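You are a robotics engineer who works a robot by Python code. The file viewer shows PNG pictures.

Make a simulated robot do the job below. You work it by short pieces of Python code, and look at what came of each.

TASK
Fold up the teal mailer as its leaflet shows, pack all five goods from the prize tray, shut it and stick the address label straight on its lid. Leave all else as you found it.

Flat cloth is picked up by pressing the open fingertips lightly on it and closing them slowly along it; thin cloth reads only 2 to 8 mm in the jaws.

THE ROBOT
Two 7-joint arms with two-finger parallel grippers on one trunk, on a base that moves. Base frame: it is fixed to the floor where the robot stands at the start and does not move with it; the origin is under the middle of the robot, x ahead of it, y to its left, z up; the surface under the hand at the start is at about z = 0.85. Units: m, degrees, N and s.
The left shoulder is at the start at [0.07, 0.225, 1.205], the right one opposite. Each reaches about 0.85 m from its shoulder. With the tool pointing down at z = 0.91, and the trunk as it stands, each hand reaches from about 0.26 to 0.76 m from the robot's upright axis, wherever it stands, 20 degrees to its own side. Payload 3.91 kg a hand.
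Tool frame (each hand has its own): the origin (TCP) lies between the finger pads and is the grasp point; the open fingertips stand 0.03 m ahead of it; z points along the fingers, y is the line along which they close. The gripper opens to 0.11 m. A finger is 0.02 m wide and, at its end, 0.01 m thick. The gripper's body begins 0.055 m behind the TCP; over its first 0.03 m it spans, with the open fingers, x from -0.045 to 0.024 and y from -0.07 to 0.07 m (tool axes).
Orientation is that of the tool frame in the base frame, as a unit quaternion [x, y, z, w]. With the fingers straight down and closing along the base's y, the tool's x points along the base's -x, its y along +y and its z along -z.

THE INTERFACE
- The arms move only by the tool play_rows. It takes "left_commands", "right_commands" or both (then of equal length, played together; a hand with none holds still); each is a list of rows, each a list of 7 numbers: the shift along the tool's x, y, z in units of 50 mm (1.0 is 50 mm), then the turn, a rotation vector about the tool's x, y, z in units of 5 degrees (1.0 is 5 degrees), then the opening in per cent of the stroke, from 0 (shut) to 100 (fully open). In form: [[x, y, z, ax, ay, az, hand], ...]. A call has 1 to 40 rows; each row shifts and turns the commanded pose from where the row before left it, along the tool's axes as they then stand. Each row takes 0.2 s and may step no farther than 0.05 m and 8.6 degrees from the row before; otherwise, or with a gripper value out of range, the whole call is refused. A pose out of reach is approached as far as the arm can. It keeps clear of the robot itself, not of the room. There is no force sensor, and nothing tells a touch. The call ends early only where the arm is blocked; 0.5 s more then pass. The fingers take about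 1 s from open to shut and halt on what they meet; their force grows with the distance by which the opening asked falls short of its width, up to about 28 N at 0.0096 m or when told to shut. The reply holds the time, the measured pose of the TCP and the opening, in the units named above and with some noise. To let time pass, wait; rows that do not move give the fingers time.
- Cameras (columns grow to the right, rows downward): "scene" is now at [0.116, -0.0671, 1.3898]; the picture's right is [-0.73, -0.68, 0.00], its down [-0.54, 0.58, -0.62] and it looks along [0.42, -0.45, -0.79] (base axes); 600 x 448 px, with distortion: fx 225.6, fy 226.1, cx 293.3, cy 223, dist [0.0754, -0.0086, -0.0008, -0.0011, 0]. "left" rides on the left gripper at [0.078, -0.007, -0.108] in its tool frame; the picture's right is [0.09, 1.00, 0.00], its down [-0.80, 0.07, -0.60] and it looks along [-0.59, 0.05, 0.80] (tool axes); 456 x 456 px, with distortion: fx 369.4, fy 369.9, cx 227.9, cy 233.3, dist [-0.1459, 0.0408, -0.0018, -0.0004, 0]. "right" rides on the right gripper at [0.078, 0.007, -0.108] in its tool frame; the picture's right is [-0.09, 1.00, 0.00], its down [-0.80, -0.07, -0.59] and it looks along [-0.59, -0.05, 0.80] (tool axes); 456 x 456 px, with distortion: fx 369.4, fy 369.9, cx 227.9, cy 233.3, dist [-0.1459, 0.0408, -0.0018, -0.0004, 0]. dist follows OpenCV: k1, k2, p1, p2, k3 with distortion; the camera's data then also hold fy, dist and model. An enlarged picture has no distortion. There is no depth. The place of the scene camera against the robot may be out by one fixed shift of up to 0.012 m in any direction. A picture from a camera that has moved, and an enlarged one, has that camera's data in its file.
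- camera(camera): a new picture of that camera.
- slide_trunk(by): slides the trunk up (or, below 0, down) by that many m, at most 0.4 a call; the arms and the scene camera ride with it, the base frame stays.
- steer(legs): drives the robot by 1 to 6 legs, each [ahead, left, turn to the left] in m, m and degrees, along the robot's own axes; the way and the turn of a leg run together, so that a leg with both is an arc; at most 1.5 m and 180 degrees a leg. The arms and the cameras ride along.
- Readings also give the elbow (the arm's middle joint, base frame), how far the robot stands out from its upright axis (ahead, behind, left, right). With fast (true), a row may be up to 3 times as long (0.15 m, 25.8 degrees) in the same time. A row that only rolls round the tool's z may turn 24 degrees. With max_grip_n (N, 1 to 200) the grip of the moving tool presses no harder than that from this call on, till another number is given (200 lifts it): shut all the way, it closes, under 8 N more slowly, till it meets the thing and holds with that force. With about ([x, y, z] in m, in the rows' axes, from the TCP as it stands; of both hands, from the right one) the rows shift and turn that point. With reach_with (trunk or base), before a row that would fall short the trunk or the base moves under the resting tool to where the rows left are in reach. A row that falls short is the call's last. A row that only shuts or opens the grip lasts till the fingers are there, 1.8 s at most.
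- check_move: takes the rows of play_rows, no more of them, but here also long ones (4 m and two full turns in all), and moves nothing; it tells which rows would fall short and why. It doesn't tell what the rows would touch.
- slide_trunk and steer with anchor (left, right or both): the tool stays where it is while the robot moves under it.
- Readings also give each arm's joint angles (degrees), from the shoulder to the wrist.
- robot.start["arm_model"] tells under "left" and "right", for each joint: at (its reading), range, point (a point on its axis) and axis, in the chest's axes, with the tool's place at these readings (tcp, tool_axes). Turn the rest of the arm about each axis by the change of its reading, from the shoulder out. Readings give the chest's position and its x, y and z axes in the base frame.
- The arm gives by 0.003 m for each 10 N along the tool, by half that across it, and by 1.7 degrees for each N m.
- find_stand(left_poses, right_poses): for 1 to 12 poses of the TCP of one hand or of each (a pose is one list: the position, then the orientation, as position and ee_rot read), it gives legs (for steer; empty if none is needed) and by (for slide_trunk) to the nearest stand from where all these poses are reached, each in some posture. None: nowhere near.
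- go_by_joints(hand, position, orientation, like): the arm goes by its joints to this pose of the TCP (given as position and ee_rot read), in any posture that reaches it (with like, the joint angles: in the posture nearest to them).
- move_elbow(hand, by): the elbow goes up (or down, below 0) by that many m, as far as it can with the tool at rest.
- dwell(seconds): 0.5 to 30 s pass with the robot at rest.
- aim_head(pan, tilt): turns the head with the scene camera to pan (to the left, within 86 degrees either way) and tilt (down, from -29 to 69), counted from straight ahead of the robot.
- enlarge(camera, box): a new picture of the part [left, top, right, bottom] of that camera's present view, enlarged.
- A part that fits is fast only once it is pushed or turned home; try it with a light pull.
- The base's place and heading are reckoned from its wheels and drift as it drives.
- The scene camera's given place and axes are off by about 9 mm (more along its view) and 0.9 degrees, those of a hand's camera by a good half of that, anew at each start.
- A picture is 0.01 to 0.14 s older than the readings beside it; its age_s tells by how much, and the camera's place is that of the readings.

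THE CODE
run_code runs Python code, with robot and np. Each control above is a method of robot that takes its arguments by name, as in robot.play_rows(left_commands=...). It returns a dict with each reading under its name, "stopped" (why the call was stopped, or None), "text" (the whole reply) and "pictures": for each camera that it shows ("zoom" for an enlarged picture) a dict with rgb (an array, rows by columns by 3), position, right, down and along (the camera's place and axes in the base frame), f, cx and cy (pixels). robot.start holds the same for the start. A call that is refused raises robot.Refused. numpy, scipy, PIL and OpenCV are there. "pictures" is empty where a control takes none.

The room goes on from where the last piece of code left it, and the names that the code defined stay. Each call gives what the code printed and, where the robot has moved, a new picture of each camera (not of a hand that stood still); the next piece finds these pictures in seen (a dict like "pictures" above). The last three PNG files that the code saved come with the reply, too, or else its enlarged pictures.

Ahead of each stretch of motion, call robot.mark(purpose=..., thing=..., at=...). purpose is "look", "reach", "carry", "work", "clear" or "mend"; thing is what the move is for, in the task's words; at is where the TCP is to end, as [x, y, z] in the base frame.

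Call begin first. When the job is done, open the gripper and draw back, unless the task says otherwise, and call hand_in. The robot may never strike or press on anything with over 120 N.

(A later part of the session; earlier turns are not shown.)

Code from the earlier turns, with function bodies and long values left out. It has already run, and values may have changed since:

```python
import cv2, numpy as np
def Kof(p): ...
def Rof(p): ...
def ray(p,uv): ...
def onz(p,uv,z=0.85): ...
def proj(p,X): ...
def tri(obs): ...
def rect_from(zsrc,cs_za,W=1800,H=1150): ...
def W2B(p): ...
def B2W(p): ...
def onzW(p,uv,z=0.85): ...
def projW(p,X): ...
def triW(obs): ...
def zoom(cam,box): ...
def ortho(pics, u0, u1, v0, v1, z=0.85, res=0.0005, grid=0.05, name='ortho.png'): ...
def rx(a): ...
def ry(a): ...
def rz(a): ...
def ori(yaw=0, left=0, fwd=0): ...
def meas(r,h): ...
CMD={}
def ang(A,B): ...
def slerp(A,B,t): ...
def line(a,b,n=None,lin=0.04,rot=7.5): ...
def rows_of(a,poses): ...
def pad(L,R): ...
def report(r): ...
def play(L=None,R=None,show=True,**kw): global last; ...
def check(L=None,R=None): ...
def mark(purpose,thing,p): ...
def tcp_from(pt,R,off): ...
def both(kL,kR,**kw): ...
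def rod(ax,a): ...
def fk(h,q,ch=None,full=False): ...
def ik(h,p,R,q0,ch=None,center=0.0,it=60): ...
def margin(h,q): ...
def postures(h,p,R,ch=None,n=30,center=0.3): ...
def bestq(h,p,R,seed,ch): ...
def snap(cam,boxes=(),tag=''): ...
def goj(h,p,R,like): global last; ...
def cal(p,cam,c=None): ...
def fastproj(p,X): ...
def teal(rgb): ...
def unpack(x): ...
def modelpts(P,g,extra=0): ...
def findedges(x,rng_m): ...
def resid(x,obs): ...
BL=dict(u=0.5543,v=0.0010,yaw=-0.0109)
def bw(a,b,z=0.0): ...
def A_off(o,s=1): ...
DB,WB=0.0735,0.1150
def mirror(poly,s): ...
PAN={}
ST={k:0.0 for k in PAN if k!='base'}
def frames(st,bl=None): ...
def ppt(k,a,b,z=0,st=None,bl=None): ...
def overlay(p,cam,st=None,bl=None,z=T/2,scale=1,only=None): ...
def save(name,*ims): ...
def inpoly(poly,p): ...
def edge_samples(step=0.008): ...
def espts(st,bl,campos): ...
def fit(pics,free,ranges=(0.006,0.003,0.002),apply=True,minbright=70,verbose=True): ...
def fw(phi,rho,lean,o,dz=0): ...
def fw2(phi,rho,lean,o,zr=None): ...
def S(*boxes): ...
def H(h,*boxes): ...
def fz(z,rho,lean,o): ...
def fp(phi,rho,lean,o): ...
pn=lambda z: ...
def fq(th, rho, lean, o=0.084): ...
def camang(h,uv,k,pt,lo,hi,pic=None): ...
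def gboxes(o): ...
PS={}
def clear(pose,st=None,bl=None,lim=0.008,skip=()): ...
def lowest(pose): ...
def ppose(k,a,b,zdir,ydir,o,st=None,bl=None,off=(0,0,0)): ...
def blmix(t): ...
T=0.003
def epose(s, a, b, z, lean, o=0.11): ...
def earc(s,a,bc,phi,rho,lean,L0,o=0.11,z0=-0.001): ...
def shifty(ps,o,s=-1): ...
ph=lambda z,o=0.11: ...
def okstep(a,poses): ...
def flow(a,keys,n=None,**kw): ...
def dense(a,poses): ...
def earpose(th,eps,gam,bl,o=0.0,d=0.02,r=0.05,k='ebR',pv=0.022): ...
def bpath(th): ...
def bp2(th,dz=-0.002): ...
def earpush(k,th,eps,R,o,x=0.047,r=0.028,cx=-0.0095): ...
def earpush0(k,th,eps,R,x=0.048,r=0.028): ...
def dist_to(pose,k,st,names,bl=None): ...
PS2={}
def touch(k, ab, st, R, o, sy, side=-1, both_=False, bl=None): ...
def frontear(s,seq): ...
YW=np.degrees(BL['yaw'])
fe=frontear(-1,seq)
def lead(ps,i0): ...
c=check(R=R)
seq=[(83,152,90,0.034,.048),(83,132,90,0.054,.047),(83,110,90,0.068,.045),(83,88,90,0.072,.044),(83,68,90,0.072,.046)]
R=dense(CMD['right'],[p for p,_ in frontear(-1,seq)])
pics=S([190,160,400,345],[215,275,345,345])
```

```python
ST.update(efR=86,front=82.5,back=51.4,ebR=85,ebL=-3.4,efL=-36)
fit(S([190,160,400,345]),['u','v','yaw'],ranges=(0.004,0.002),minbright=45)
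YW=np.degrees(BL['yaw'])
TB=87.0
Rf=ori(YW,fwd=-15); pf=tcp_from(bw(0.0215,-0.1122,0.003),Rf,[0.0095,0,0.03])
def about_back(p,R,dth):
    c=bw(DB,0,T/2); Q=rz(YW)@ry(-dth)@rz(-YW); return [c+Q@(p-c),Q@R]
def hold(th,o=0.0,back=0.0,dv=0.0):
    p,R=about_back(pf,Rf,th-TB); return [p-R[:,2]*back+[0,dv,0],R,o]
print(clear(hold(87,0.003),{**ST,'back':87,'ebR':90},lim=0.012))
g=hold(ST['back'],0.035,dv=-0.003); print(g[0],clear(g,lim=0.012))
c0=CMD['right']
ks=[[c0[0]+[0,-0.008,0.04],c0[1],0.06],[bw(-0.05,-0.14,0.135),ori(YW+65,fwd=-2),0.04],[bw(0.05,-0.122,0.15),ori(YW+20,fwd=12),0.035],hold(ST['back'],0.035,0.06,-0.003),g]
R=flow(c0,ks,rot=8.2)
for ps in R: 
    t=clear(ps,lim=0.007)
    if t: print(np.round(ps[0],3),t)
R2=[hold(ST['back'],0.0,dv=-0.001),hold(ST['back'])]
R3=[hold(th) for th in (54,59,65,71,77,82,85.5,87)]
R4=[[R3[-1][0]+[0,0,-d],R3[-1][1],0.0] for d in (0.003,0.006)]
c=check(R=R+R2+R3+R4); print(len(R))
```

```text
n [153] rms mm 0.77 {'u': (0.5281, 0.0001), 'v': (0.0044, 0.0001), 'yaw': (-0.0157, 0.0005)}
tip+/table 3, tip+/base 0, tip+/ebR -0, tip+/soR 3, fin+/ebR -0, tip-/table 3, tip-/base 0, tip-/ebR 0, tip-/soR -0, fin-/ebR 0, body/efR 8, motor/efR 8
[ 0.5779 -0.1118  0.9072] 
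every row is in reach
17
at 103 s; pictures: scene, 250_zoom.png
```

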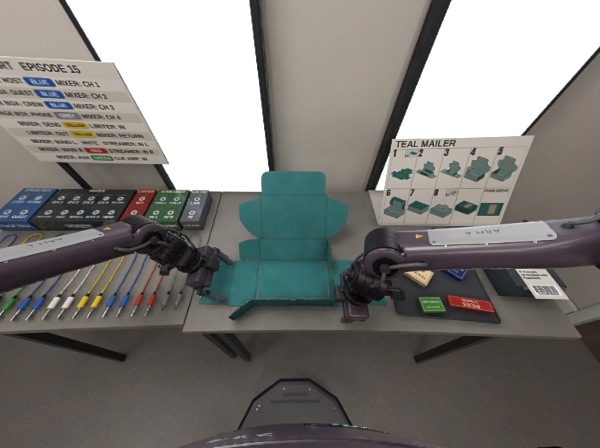

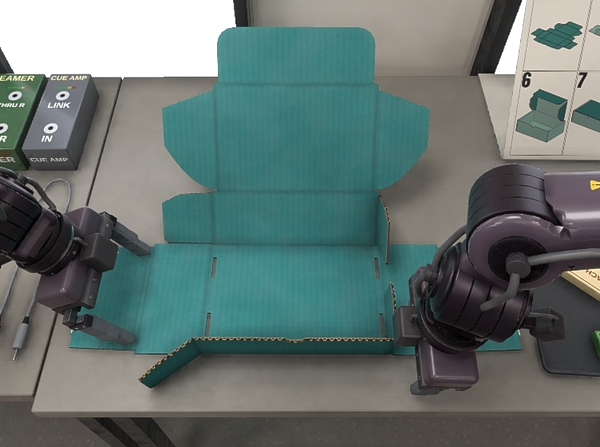

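```python
mark('reach','teal mailer right back ear',g[0])
r=play(R=R)
p1=H('right')[0]
mark('work','teal mailer back wall (hold upright)',R4[-1][0])
r=play(R=R2+[R2[-1]]*2+R3+R4)
ST.update(back=87,ebR=90)
pics=S([190,160,400,345],[215,180,345,290])
fit(pics,['u','v','yaw','back','lid'],ranges=(0.012,0.006,0.003,0.002),minbright=45)
save('b.png',overlay(pics[0][1],'scene',scale=1.5),overlay(H('right')[0][1],'right',scale=1.5))
```

```text
left p [0.5289 0.222  0.8833] d_mm [ 1.   0.8 10.8] drot [-0.8  0.1  0.2] open 0.1098 q [68.9, 56.0, -103.8, 88.5, -43.9, 13.0, 31.0]
right p [ 0.5801 -0.1109  0.9083] d_mm [2.3 0.9 1.1] drot [0.1 0.  0. ] open 0.0356 q [82.3, 5.7, -122.9, 49.3, -73.2, 30.6, 135.6]
t 107.8 stopped None chest [ 0.079  -0.0013  1.3466]
left p [0.529  0.2221 0.8834] d_mm [ 1.   0.9 10.9] drot [-0.6 -0.   0.1] open 0.1098 q [68.8, 55.4, -104.0, 87.6, -43.9, 13.2, 30.8]
right p [ 0.5485 -0.1067  0.8849] d_mm [-0.7  1.6  7. ] drot [-0.3 -0.9 -0.2] open 0.0022 q [78.4, 27.8, -115.5, 93.8, -52.5, -26.7, 153.8]
t 110.9 stopped None chest [ 0.0745 -0.0016  1.3472]
n [143, 77] rms mm 0.50 {'u': (0.5273, 0.0001), 'v': (0.0044, 0.0001), 'yaw': (-0.0176, 0.0004), 'back': (88.6774, 0.1798), 'lid': (0.4196, 0.2402)}
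at 111 s; pictures: scene, right, b.png
```

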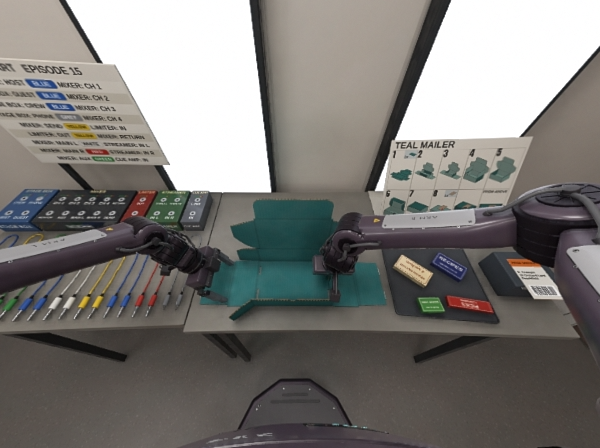

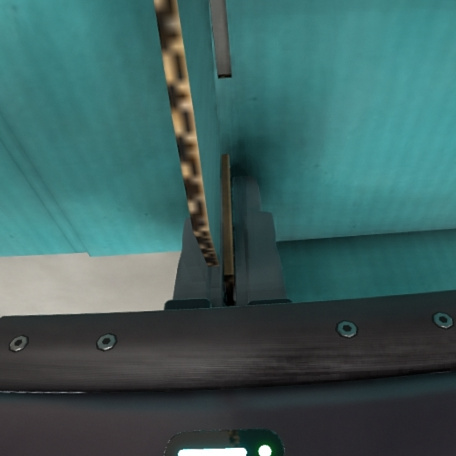

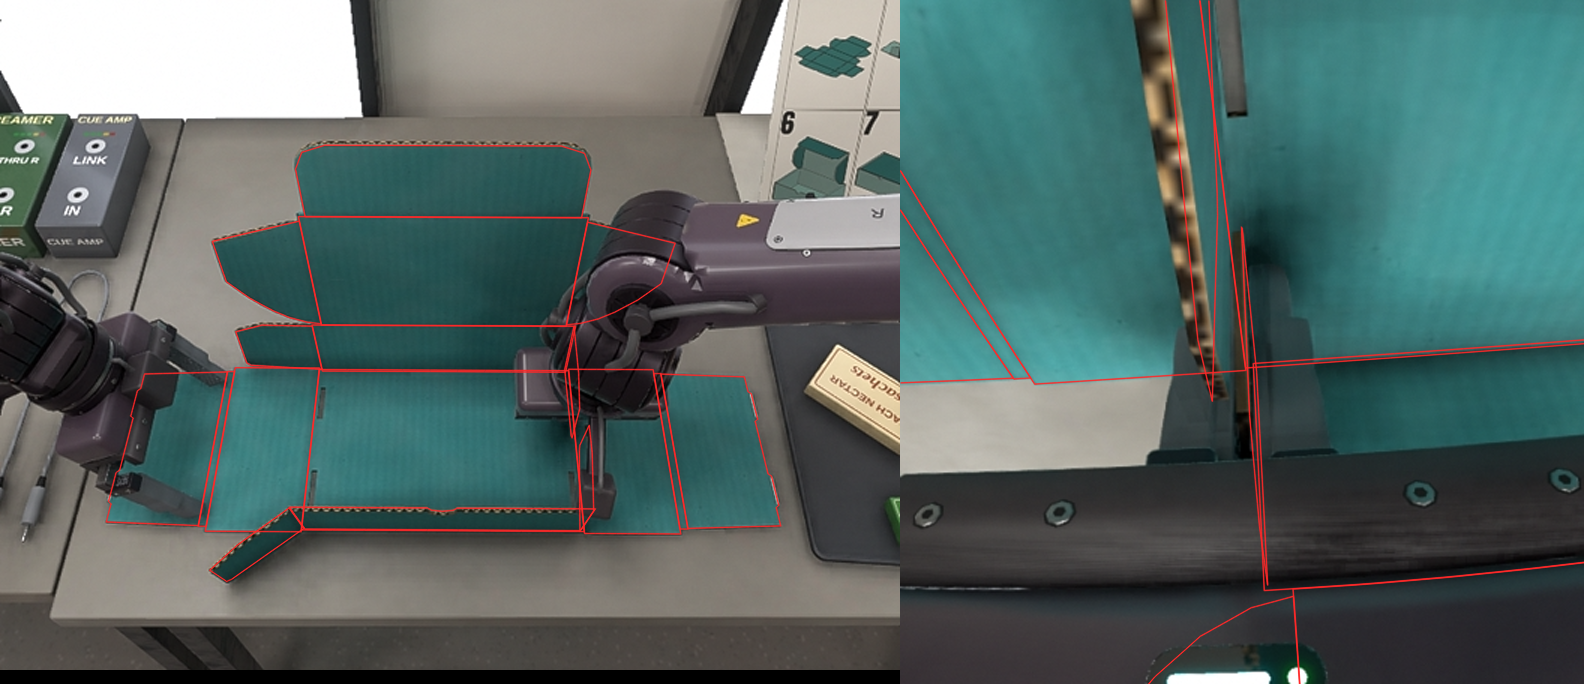

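```python
YW=np.degrees(BL['yaw'])
def backearL(seq):
    out=[]
    for e,le,fw_,o,x in seq:
        st={**ST,'ebL':e}; R=ori(YW-90,left=le,fwd=fw_)
        out.append((touch('ebL',(DB+0.036,0.1122+x),st,R,o,1),st))
    return out
seq=[(-2,42,0,.07,.048),(15,40,-2,.07,.048),(33,36,-5,.07,.047),(51,30,-9,.068,.046),(69,24,-12,.066,.045),(87,18,-14,.064,.045),(105,13,-15,.062,.045),(122,9,-15,.06,.046),(138,6,-15,.06,.047),(152,4,-15,.06,.048),(162,3,-15,.06,.048),(166,3,-15,.06,.048)]
be=backearL(seq)
for (ps,st),sq in zip(be,seq): print(sq,np.round(ps[0],3),clear(ps,st))
l0=CMD['left']; s0=be[0][0]
pre=[s0[0]+[0.008,0.04,0.008],s0[1],0.07]
La=flow(l0,[[l0[0]+[0.004,0.002,0.025],l0[1],0.1],pre,[s0[0]+[0.005,0,0],s0[1],0.07]],n=6)
for ps in La: print(np.round(ps[0],3),clear(ps))
L=La+dense(La[-1],[p for p,_ in be]); c=check(L=L)
```

```text
(-2, 42, 0, 0.07, 0.048) [0.574 0.183 0.909] tip+/ebL 0, fin+/ebL 0
(15, 40, -2, 0.07, 0.048) [0.559 0.184 0.908] tip+/ebL 1, fin+/ebL 3
(33, 36, -5, 0.07, 0.047) [0.546 0.179 0.908] tip+/ebL 2, fin+/ebL 6
(51, 30, -9, 0.068, 0.046) [0.533 0.169 0.907] tip+/ebL 1, fin+/ebL 6
(69, 24, -12, 0.066, 0.045) [0.523 0.156 0.907] tip+/ebL 1, fin+/ebL 7
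(87, 18, -14, 0.064, 0.045) [0.517 0.139 0.907] tip+/ebL 1, fin+/ebL 6
(105, 13, -15, 0.062, 0.045) [0.515 0.123 0.907] tip+/ebL 2, fin+/ebL 4
(122, 9, -15, 0.06, 0.046) [0.517 0.107 0.908] tip+/ebL 1, fin+/ebL 3
(138, 6, -15, 0.06, 0.047) [0.522 0.092 0.908] tip+/ebL 3, fin+/ebL 1
(152, 4, -15, 0.06, 0.048) [0.53  0.081 0.908] tip+/ebL 2, fin+/ebL 1
(162, 3, -15, 0.06, 0.048) [0.537 0.075 0.907] tip+/ebL 2, fin+/ebL 1
(166, 3, -15, 0.06, 0.048) [0.541 0.073 0.907] tip+/ebL 2, fin+/ebL 0
[0.531 0.223 0.894] 
[0.542 0.223 0.905] 
[0.566 0.223 0.913] 
[0.582 0.223 0.917] 
[0.582 0.209 0.914] tip+/ebL 6
[0.579 0.183 0.909] tip+/ebL 4, fin+/ebL 3
every row is in reach
at 111 s; pictures: scene
```

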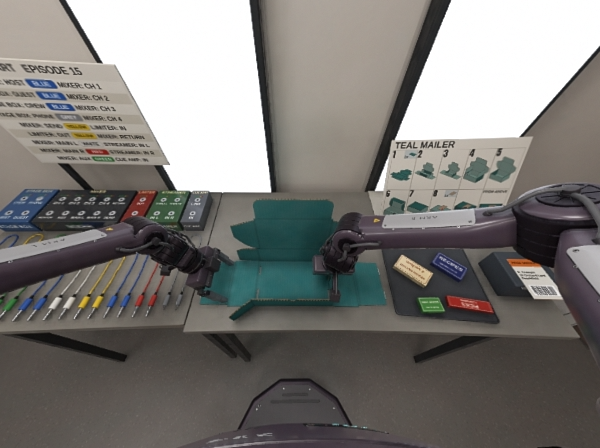

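```python
mark('reach','teal mailer left back ear',La[-1][0])
mark('work','teal mailer left back ear',L[-1][0])
r=play(L=L)
ST['ebL']=165
pics=S([190,160,400,345])
fit(pics,['u','v','yaw','back'],ranges=(0.005,0.003,0.002),minbright=45)
save('b.png',overlay(pics[0][1],'scene',scale=1.5),overlay(H('left')[0][1],'left',scale=1.5))
```

```text
left p [0.5409 0.074  0.9081] d_mm [-0.2  0.7  0.8] drot [-0.2  0.1 -0.2] open 0.0595 q [70.4, 30.0, -99.4, 96.4, -61.7, -30.8, 58.6]
right p [ 0.5498 -0.1065  0.8838] d_mm [0.6 1.8 5.9] drot [-0.1 -0.9  0.1] open 0.0022 q [79.0, 28.1, -115.2, 94.7, -53.2, -26.7, 154.2]
t 115.5 stopped None chest [ 0.0796 -0.0007  1.3431]
n [118] rms mm 0.46 {'u': (0.5267, 0.0001), 'v': (0.0052, 0.0001), 'yaw': (0.0057, 0.0004), 'back': (88.7793, 0.0418)}
at 116 s; pictures: scene, left, b.png
```

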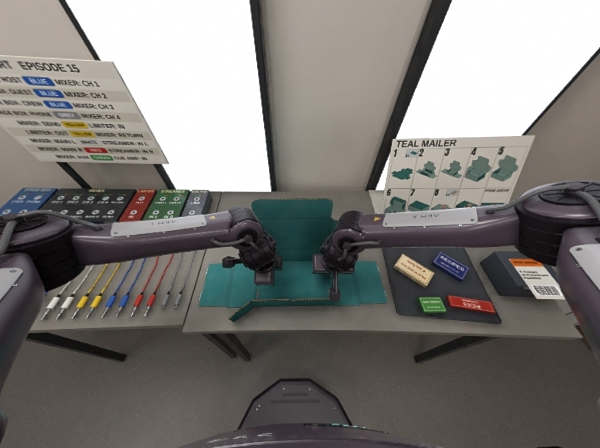

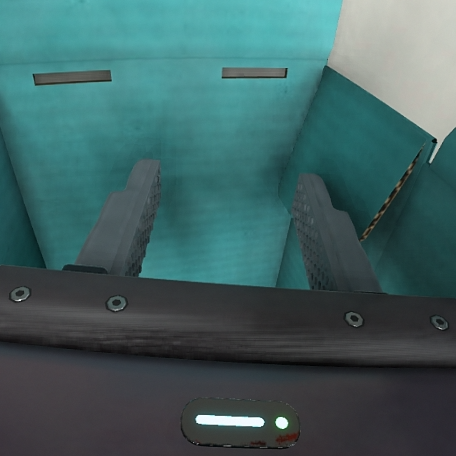

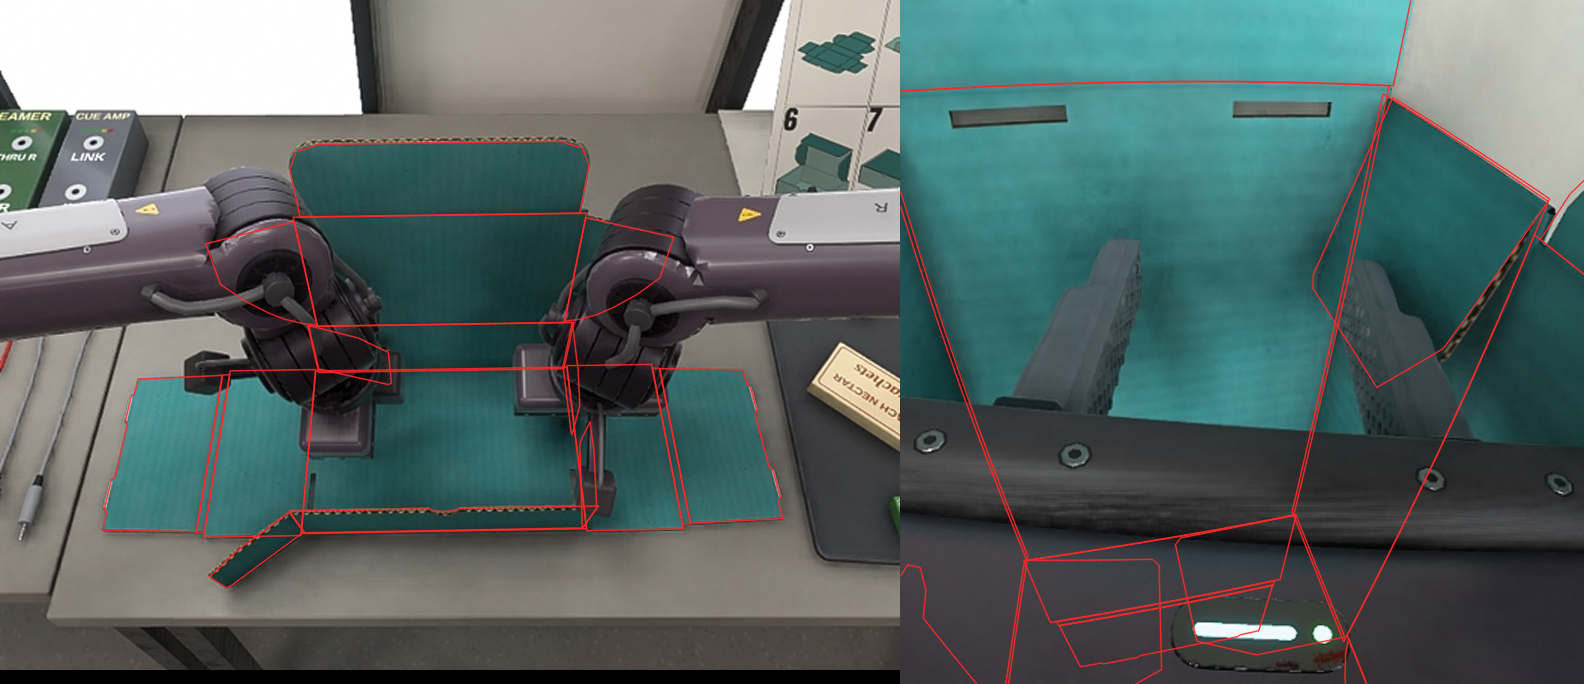

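```python
YW=np.degrees(BL['yaw'])
b=[p for p,_ in backearL([(150,4,-15,.06,.048),(127,6,-14,.06,.047),(103,8,-12,.06,.046),(80,9,-10,.06,.047),(68,9,-9,.06,.05)])]
ST['ebL']=87
seq=[(84,-31,90,0.05,.046),(84,-14,90,0.05,.046),(85,5,90,0.05,.046),(85,25,90,0.052,.046),(85,45,90,0.056,.046),(85,65,90,0.062,.045),(84,84,90,0.066,.044),(84,100,90,0.066,.044),(83,115,90,0.06,.045),(82,130,90,0.05,.047),(82,143,90,0.037,.048),(82,155,90,0.027,.048),(83,166,90,0.0175,.048)]
fe=frontear(1,seq); f0=fe[0][0]
st0=[f0[0]+[-0.008,-0.003,0.0],f0[1],0.05]
k=[[b[-1][0]+[-0.012,0.004,0.045],f0[1],0.055],[bw(-0.085,0.15,0.135),f0[1],0.05],[st0[0]+[0,0,0.055],f0[1],0.05],st0]
La=dense(CMD['left'],b)+flow(b[-1],k,lin=0.04)
for ps in La[3:]: print(np.round(ps[0],3),clear(ps))
for (ps,st),sq in zip(fe,seq): print(sq,np.round(ps[0],3),clear(ps,st))
Lb=lead([p for p,_ in fe],7); Lb=dense(La[-1],Lb)+[Lb[-1]]
c=check(L=La+Lb)
```

```text
[0.516 0.142 0.911] tip+/ebL 6
[0.519 0.152 0.912] 
[0.515 0.155 0.939] 
[0.503 0.156 0.961] 
[0.472 0.156 0.978] 
[0.434 0.154 0.984] 
[0.39  0.149 0.974] 
[0.368 0.145 0.958] 
[0.368 0.145 0.932] tip+/efL 8
[0.368 0.145 0.903] fin+/efL 3
(84, -31, 90, 0.05, 0.046) [0.376 0.148 0.903] fin+/efL 0
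(84, -14, 90, 0.05, 0.046) [0.389 0.159 0.904] fin+/efL 0
(85, 5, 90, 0.05, 0.046) [0.406 0.165 0.906] tip+/efL 8, fin+/efL 0
(85, 25, 90, 0.052, 0.046) [0.42  0.167 0.908] tip+/efL 7, fin+/efL 1
(85, 45, 90, 0.056, 0.046) [0.434 0.163 0.909] tip+/efL 6, fin+/efL 0
(85, 65, 90, 0.062, 0.045) [0.445 0.152 0.91 ] tip+/efL 4, fin+/efL 1
(84, 84, 90, 0.066, 0.044) [0.45  0.136 0.911] tip+/efL 1, fin+/efL 0
(84, 100, 90, 0.066, 0.044) [0.453 0.123 0.911] tip+/efL 0, fin+/efL 0
(83, 115, 90, 0.06, 0.045) [0.457 0.111 0.912] tip+/efL 2, fin+/efL 1
(82, 130, 90, 0.05, 0.047) [0.459 0.098 0.913] tip+/efL 1, fin+/efL 1
(82, 143, 90, 0.037, 0.048) [0.459 0.087 0.913] tip+/efL 2, fin+/efL 1, tip-/front 2, fin-/front 1
(82, 155, 90, 0.027, 0.048) [0.456 0.079 0.912] tip+/efL 1, fin+/efL 1, tip-/front 0, fin-/front -0
(83, 166, 90, 0.0175, 0.048) [0.452 0.074 0.911] tip+/efL 0, fin+/efL 0, tip-/front 1, fin-/front 0
every row is in reach
at 116 s; pictures: scene
```

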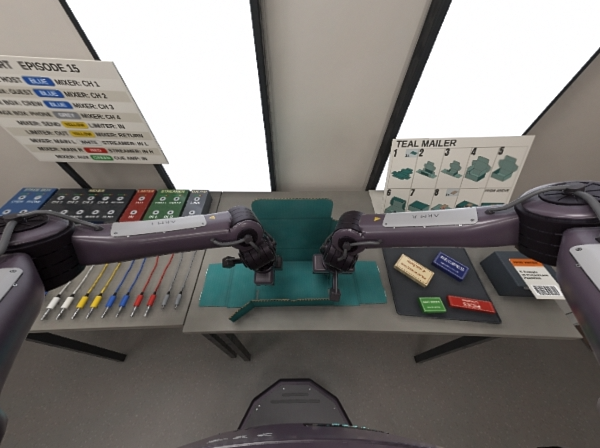

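```python
r0=CMD['right']
mark('reach','teal mailer left front ear',La[-1][0])
r=play(La,line(r0,[r0[0]+[0,0,-0.004],r0[1],0.0],n=2),show=False)
mark('work','teal mailer left front ear',Lb[-1][0])
r=play(L=Lb)
ST['efL']=166
pics=S([190,160,400,345])
fit(pics,['u','v','yaw','back'],ranges=(0.006,0.003,0.002),minbright=45)
save('b.png',overlay(pics[0][1],'scene',scale=1.5),overlay(H('left')[0][1],'left',scale=1.5))
```

```text
left p [0.4529 0.0727 0.9122] d_mm [ 0.8 -1.4  0.8] drot [ 0.2 -0.2 -0. ] open 0.0174 q [70.4, 31.2, -101.9, 107.6, -68.4, -28.3, 72.6]
right p [ 0.5499 -0.1062  0.8836] d_mm [0.7 2.1 9.7] drot [-0.3 -1.2 -0. ] open 0.0022 q [78.7, 27.9, -115.1, 94.2, -52.9, -26.8, 153.9]
t 122.5 stopped None chest [ 0.0787 -0.0013  1.3457]
n [125] rms mm 0.40 {'u': (0.5276, 0.0001), 'v': (0.0054, 0.0001), 'yaw': (0.0004, 0.0005), 'back': (88.9232, 0.0414)}
at 123 s; pictures: scene, left, b.png
```

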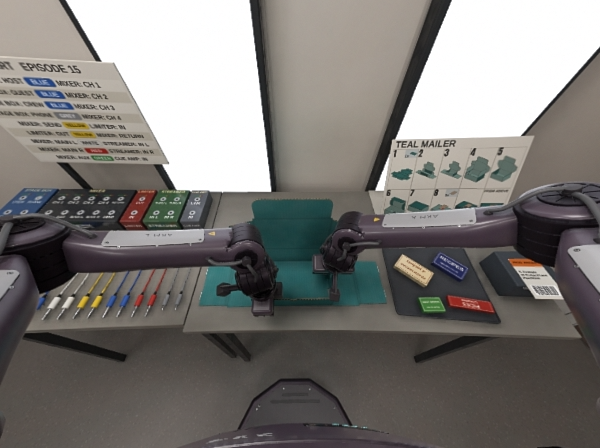

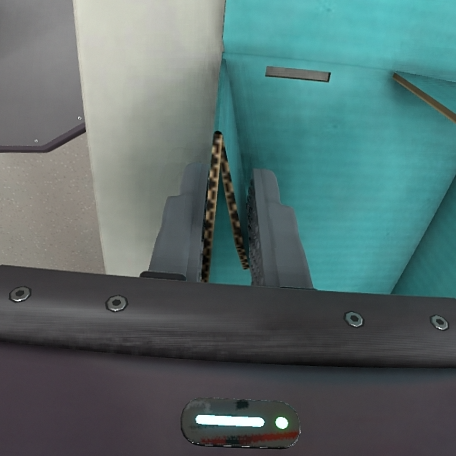

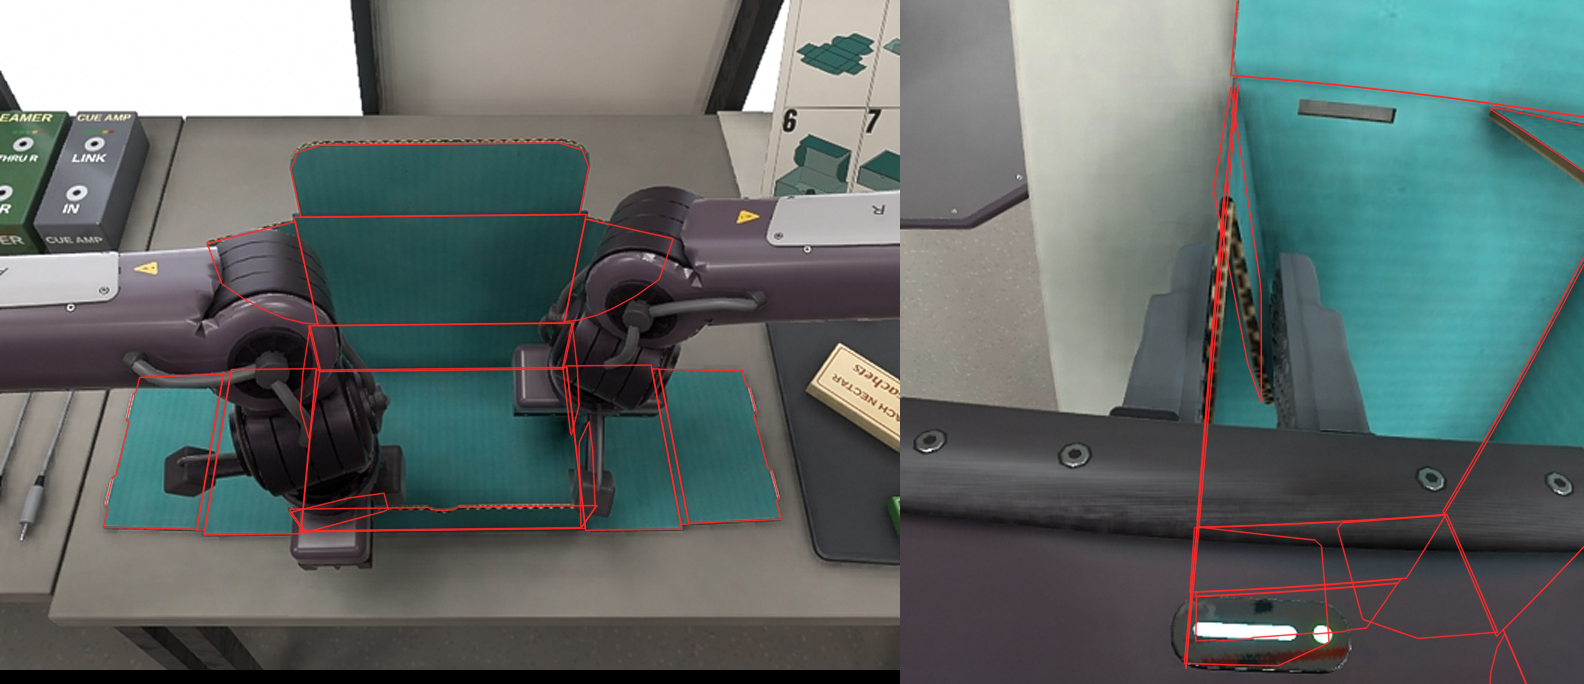

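```python
YW=np.degrees(BL['yaw'])
b=[p for p,_ in frontear(1,[(83,152,90,0.034,.048),(83,132,90,0.054,.047),(83,110,90,0.068,.045),(83,88,90,0.072,.044),(83,68,90,0.072,.046)])]
ST['efL']=86
k=[[bw(-0.07,0.19,0.062),ori(YW-72,left=3,fwd=-4),0.08],[bw(-0.025,0.225,0.07),ori(YW-35,left=3),0.10],epose(1,0.004,0.281,0.025,3),epose(1,0.004,0.280,0.010,3)]
L=dense(CMD['left'],b)+flow(b[-1],k,rot=8.2)
for ps in L[4:]:
    t=clear(ps)
    if t: print(np.round(ps[0],3),t)
c=check(L=L)
mark('reach','teal mailer left side wall',L[-1][0])
if 'short' not in c['text']: r=play(L=L)
pl=H('left')[0]; zl=H('left',[228,0,456,228])
fit([pl]+zl,['u','v'],apply=False)
pics=S([190,160,400,345]); fit(pics,['u','v','yaw','back'],ranges=(0.004,0.002),minbright=45)
save('b.png',overlay(pics[0][1],'scene',scale=1.5),overlay(pl[1],'left',scale=1.5))
```

```text
every row is in reach
left p [0.5316 0.2309 0.893 ] d_mm [ 0.1 -1.2  0.7] drot [0.1 0.1 0.3] open 0.1078 q [64.8, 48.0, -90.8, 90.0, -68.0, -14.3, 128.7]
right p [ 0.5508 -0.1059  0.8841] d_mm [ 1.6  2.4 10.2] drot [ 0.  -1.1 -0.6] open 0.0026 q [78.3, 27.7, -115.1, 93.8, -52.8, -26.9, 154.3]
t 126.8 stopped None chest [ 0.0773 -0.0006  1.3468]
n [11, 8] rms mm 0.51 {'u': (0.526, 0.0199), 'v': (0.0083, 0.0002)}
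n [134] rms mm 0.47 {'u': (0.5299, 0.0001), 'v': (0.0069, 0.0001), 'yaw': (-0.0196, 0.0005), 'back': (88.9022, 0.0416)}
at 127 s; pictures: scene, left, b.png
```

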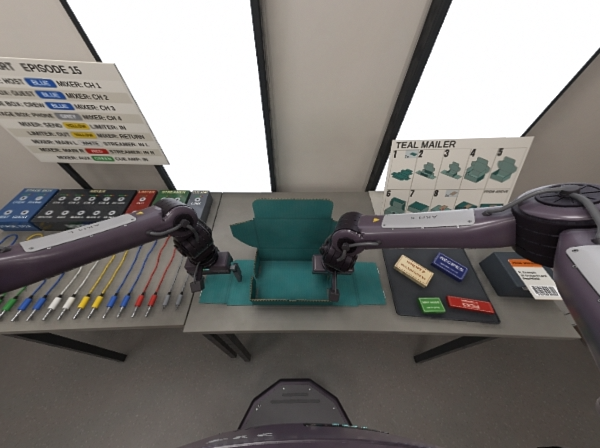

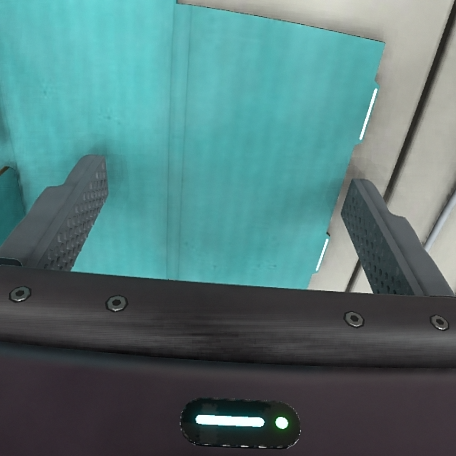

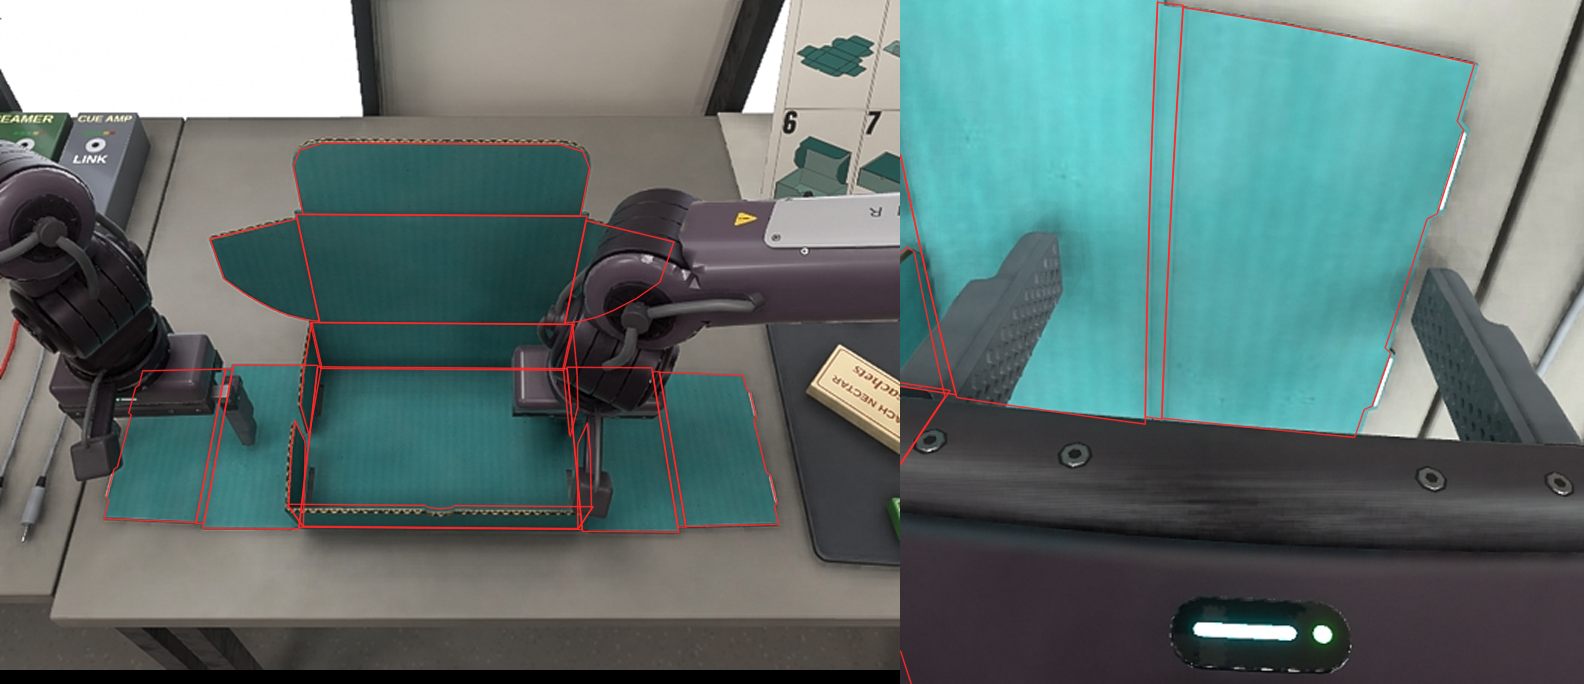

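```python
z=zoom('scene',[235,262,305,314])
def ov2(p,cam,st=None,scale=2,only=None,bl=None):
    a=overlay(p,cam,st,bl,z=T/2,scale=scale,only=only); b=overlay(p,cam,st,bl,z=-T/2,scale=scale,only=only)
    base=cv2.resize(p['rgb'],None,fx=scale,fy=scale,interpolation=cv2.INTER_CUBIC); m=(np.abs(b.astype(int)-base).sum(2)>60)
    a[m]=(255,255,0); return a
save('a.png',ov2(z,'scene',only=['front','efL','ebL','base']))
```

```text
at 127 s; pictures: a.png
```

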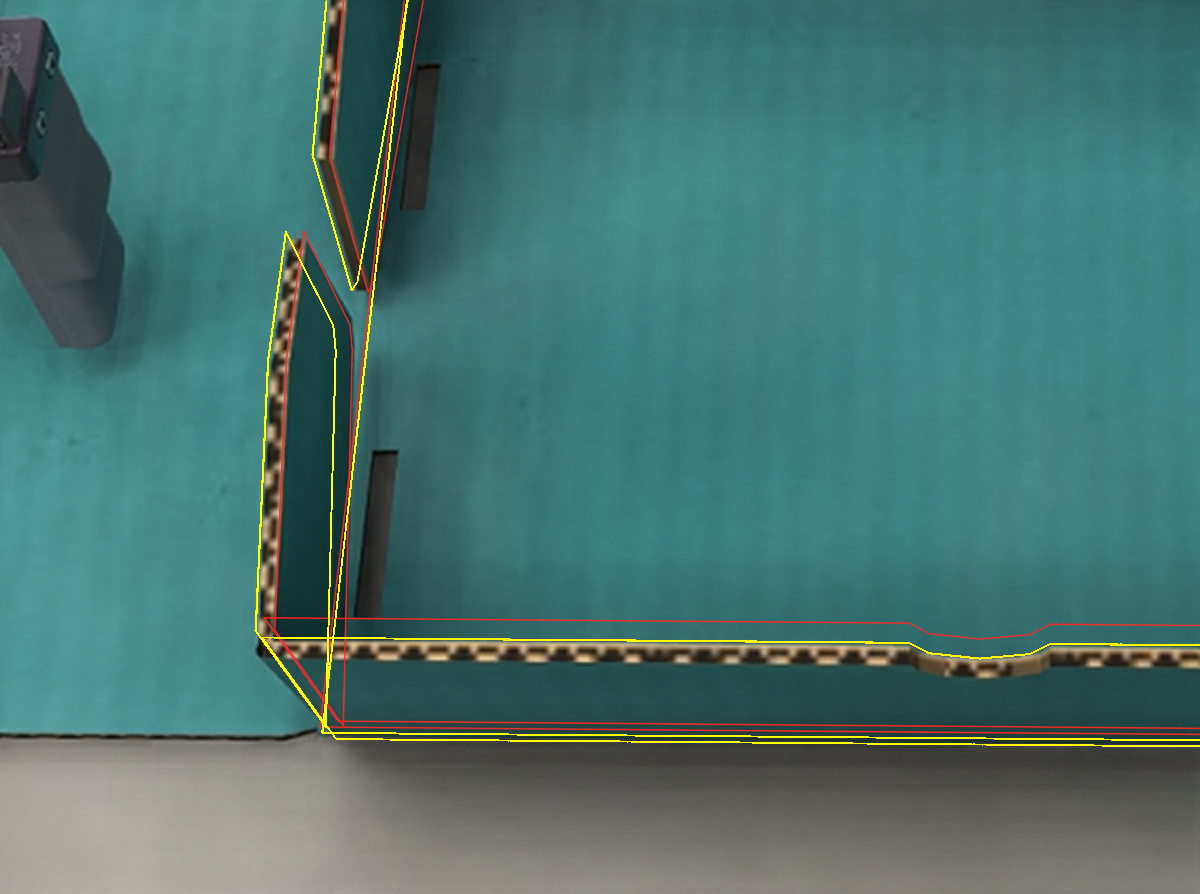

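```python
ST['front']=80.3; YW=np.degrees(BL['yaw'])
def side_st(s,tho,psi):
    n='L' if s>0 else 'R'; return {**ST,'so'+n:tho,'st'+n:psi/2,'si'+n:psi/2}
def side_pt(s,tho,psi,panel,b,z,a=0.004):
    n='L' if s>0 else 'R'; return ppt(panel+n,a,s*b,z,st=side_st(s,tho,psi))
def apose(s,P,lean,o=0.11,fwd=0):
    R=rz(np.degrees(BL['yaw']))@ori(0,left=s*lean,fwd=fwd); return [tcp_from(P,R,[0,s*o/2,0.03]),R,o]
def lift_path(s,bias=0.001,pre=0.0035):
    out=[epose(s,.004,.2795+bias,0.003,3),epose(s,.004,.2795+bias,-0.001,3),epose(s,.004,.276+bias,-0.001,3),epose(s,.004,.2755+bias-pre,-0.001,3),epose(s,.004,.2755+bias-pre,-0.001,3)]
    for psi,le in [(2,3),(7,4),(13,6),(20,9),(27,12),(34,16),(41,20),(47,24)]:
        P=side_pt(s,0,psi,'si',0.2755-pre,-0.0022)+[0,s*bias,0]; out.append(apose(s,P,le))
    return out
L=lift_path(1)
mark('work','teal mailer left side wall',L[-1][0])
r=play(L=dense(CMD['left'],L))
pl=H('left')[0]; pics=S([190,160,400,345])
save('b.png',overlay(pics[0][1],'scene',side_st(1,0,46),scale=1.5),overlay(pl[1],'left',side_st(1,0,46),scale=1.5))
```

```text
left p [0.5388 0.2227 0.9541] d_mm [ 0.8  3.  -0.8] drot [0.9 0.2 0.3] open 0.1088 q [65.2, 58.4, -83.9, 94.5, -63.5, 5.7, 121.8]
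right p [ 0.5509 -0.1061  0.8841] d_mm [ 1.6  2.2 10.2] drot [-0.1 -1.  -0.5] open 0.0026 q [78.4, 27.8, -115.1, 93.7, -52.8, -26.7, 154.1]
t 129.8 stopped None chest [0.0762 0.0014 1.3456]
at 130 s; pictures: scene, left, b.png
```

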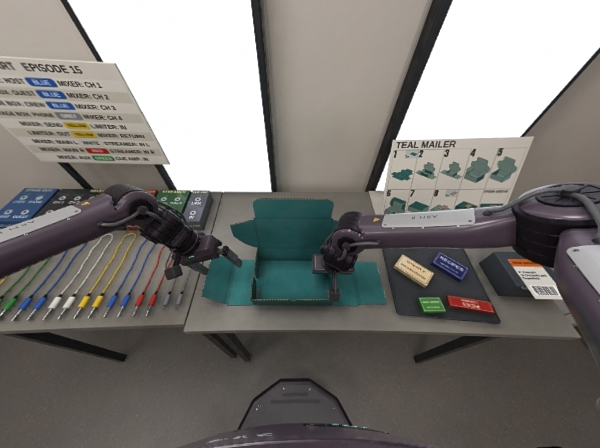

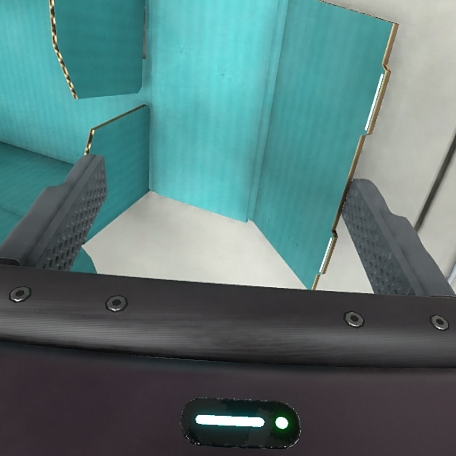

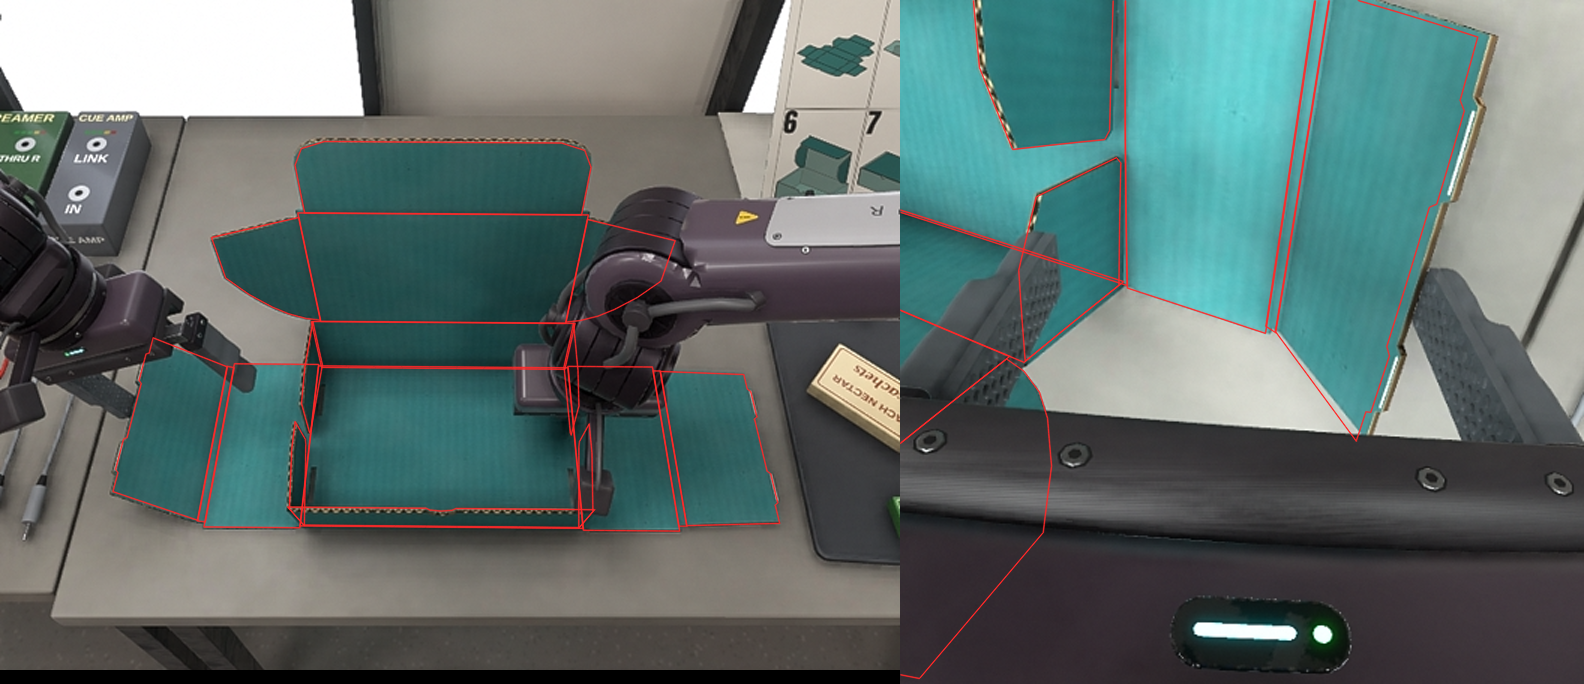

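```python
def scoop_path(s,c0):
    k=[apose(s,side_pt(s,0,46,'si',0.286,-0.004),31),epose(s,.004,.284,0.035,47),epose(s,.004,.285,0.013,60)]
    a=flow(c0,k,rot=7.5)+[epose(s,.004,b,z,60) for b,z in [(.274,.0098),(.258,.0098),(.245,.0105),(.236,.013)]]
    seq=[(2,30,59),(9,39,57),(18,50,55),(28,62,52),(38,74,48),(46,85,44),(52,93,42)]
    b=[apose(s,side_pt(s,t,p,'si',0.1995+0.04,-T/2),le) for t,p,le in seq]
    return a,b,seq
a,b,seq=scoop_path(1,CMD['left'])
for ps in a: print(np.round(ps[0],3),lowest(ps),clear(ps,side_st(1,0,14)))
for ps,(t,p,le) in zip(b,seq): print(t,p,np.round(ps[0],3),clear(ps,side_st(1,t,p)))
L=dense(CMD['left'],a+b); c=check(L=L)
```

```text
[0.538 0.232 0.965] {'body': 130, 'wrist': 186, 'cam': 185} 
[0.539 0.247 0.965] {'body': 120, 'wrist': 175, 'cam': 176} 
[0.539 0.265 0.954] {'body': 98, 'wrist': 152, 'cam': 155} 
[0.539 0.278 0.942] {'body': 76, 'wrist': 128, 'cam': 133} 
[0.539 0.286 0.933] {'body': 57, 'wrist': 106, 'cam': 114} 
[0.539 0.29  0.925] {'body': 43, 'wrist': 89, 'cam': 98} tip+/table 4
[0.539 0.279 0.922] {'body': 39, 'wrist': 86, 'cam': 95} tip+/table 1, fin+/table 7
[0.539 0.263 0.922] {'body': 39, 'wrist': 86, 'cam': 95} tip+/table 1, tip+/siL 0, fin+/table 7, fin+/siL 5
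[0.539 0.25  0.923] {'body': 40, 'wrist': 87, 'cam': 96} tip+/table 2, tip+/siL -3, fin+/table 7, fin+/siL -6
[0.538 0.241 0.925] {'body': 43, 'wrist': 89, 'cam': 98} tip+/table 4, tip+/siL -6, fin+/siL -9
2 30 [0.538 0.238 0.938] tip+/siL 0, fin+/siL 1
9 39 [0.538 0.228 0.957] tip+/siL -0, fin+/siL 6
18 50 [0.538 0.21  0.978] tip+/siL -0
28 62 [0.537 0.185 0.995] tip+/siL -0
38 74 [0.537 0.157 1.004] tip+/siL -0
46 85 [0.536 0.132 1.005] tip+/siL 0
52 93 [0.536 0.116 1.002] tip+/siL -1
every row is in reach
at 130 s; pictures: scene
```

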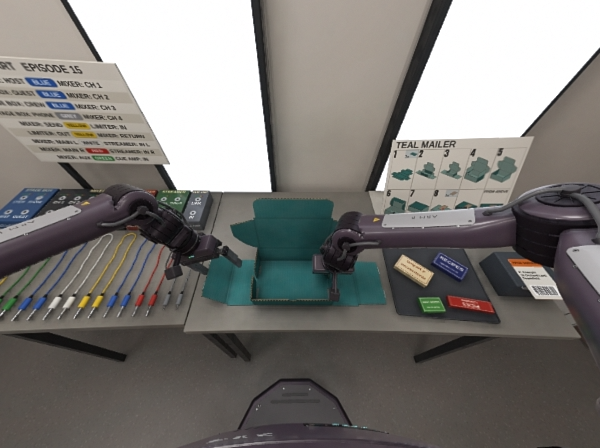

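```python
mark('work','teal mailer left side wall',L[-1][0])
r=play(L=L)
pl=H('left')[0]; pics=S([190,160,400,345])
save('b.png',overlay(pics[0][1],'scene',side_st(1,52,92),scale=1.5),overlay(pl[1],'left',side_st(1,52,92),scale=1.5))
```

```text
left p [0.5366 0.1139 1.0028] d_mm [ 0.6 -2.2  0.6] drot [0.1 0.1 0.3] open 0.1101 q [58.6, 54.7, -74.6, 99.3, -55.9, 14.0, 128.6]
right p [ 0.5514 -0.1093  0.8841] d_mm [ 2.2 -1.  10.2] drot [-0.3 -0.8 -0.4] open 0.0026 q [78.5, 28.0, -115.2, 93.7, -52.9, -26.6, 153.8]
t 133.7 stopped None chest [ 0.0774 -0.0019  1.3482]
at 134 s; pictures: scene, right, left, b.png
```

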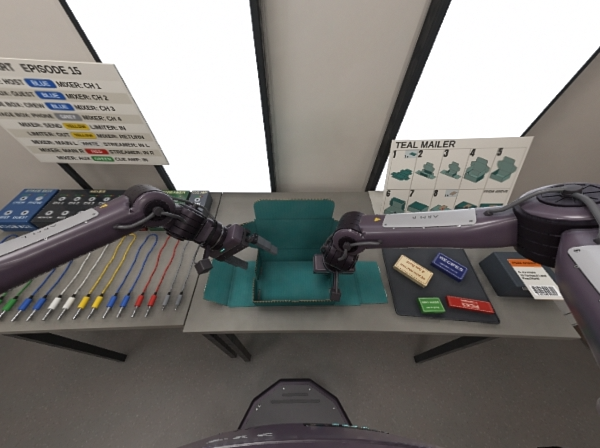

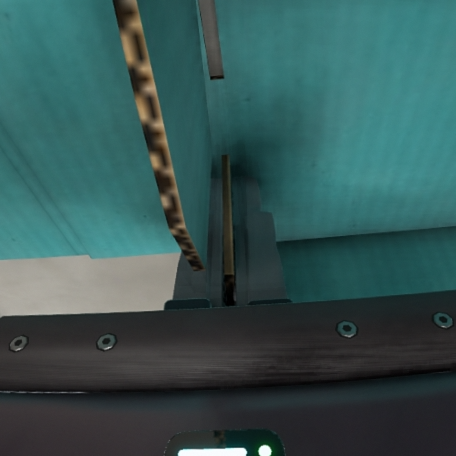

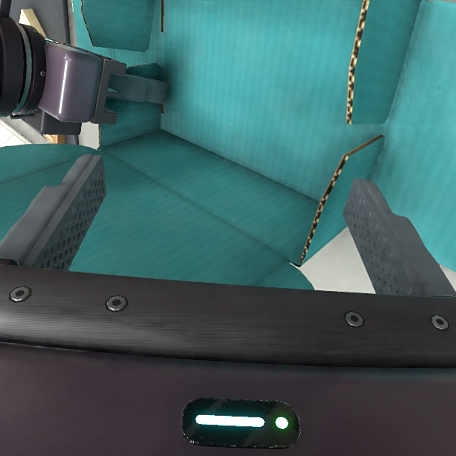

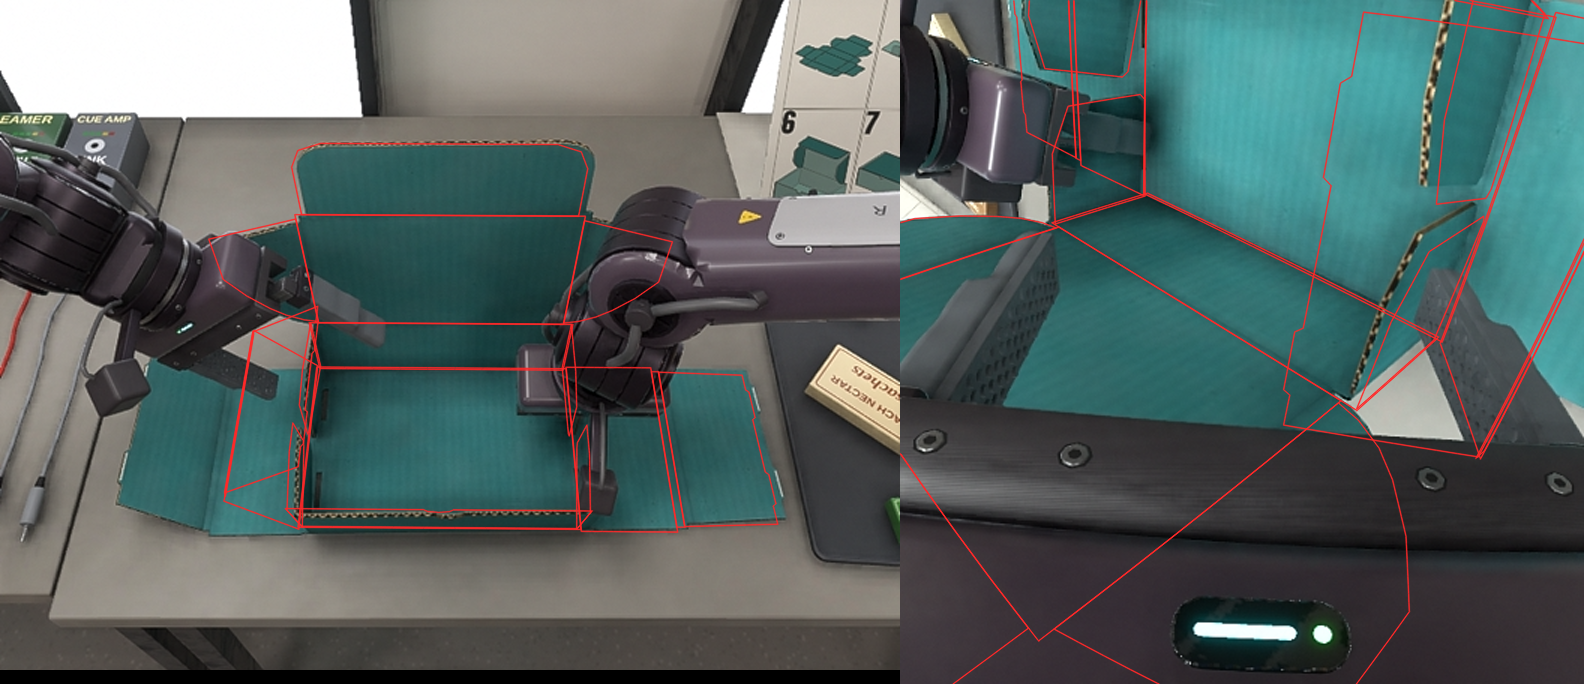

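```python
ST.update(soL=0,stL=20,siL=20)
pics=S([190,160,400,345],[190,240,290,325])
fit(pics[:1],['u','v','yaw','back'],ranges=(0.008,0.004,0.002),minbright=45)
fit(pics,['soL','siL'],ranges=(0.012,0.008,0.004,0.002),minbright=45)
save('b.png',overlay(pics[0][1],'scene',scale=1.5),overlay(pics[1][1],'scene',scale=1.5))
```

```text
n [116] rms mm 0.59 {'u': (0.5286, 0.0001), 'v': (0.001, 0.0001), 'yaw': (0.0019, 0.0005), 'back': (88.9513, 0.042)}
n [128, 55] rms mm 0.54 {'soL': (-1.7927, 0.2432), 'siL': (26.711, 0.2668)}
at 134 s; pictures: b.png
```

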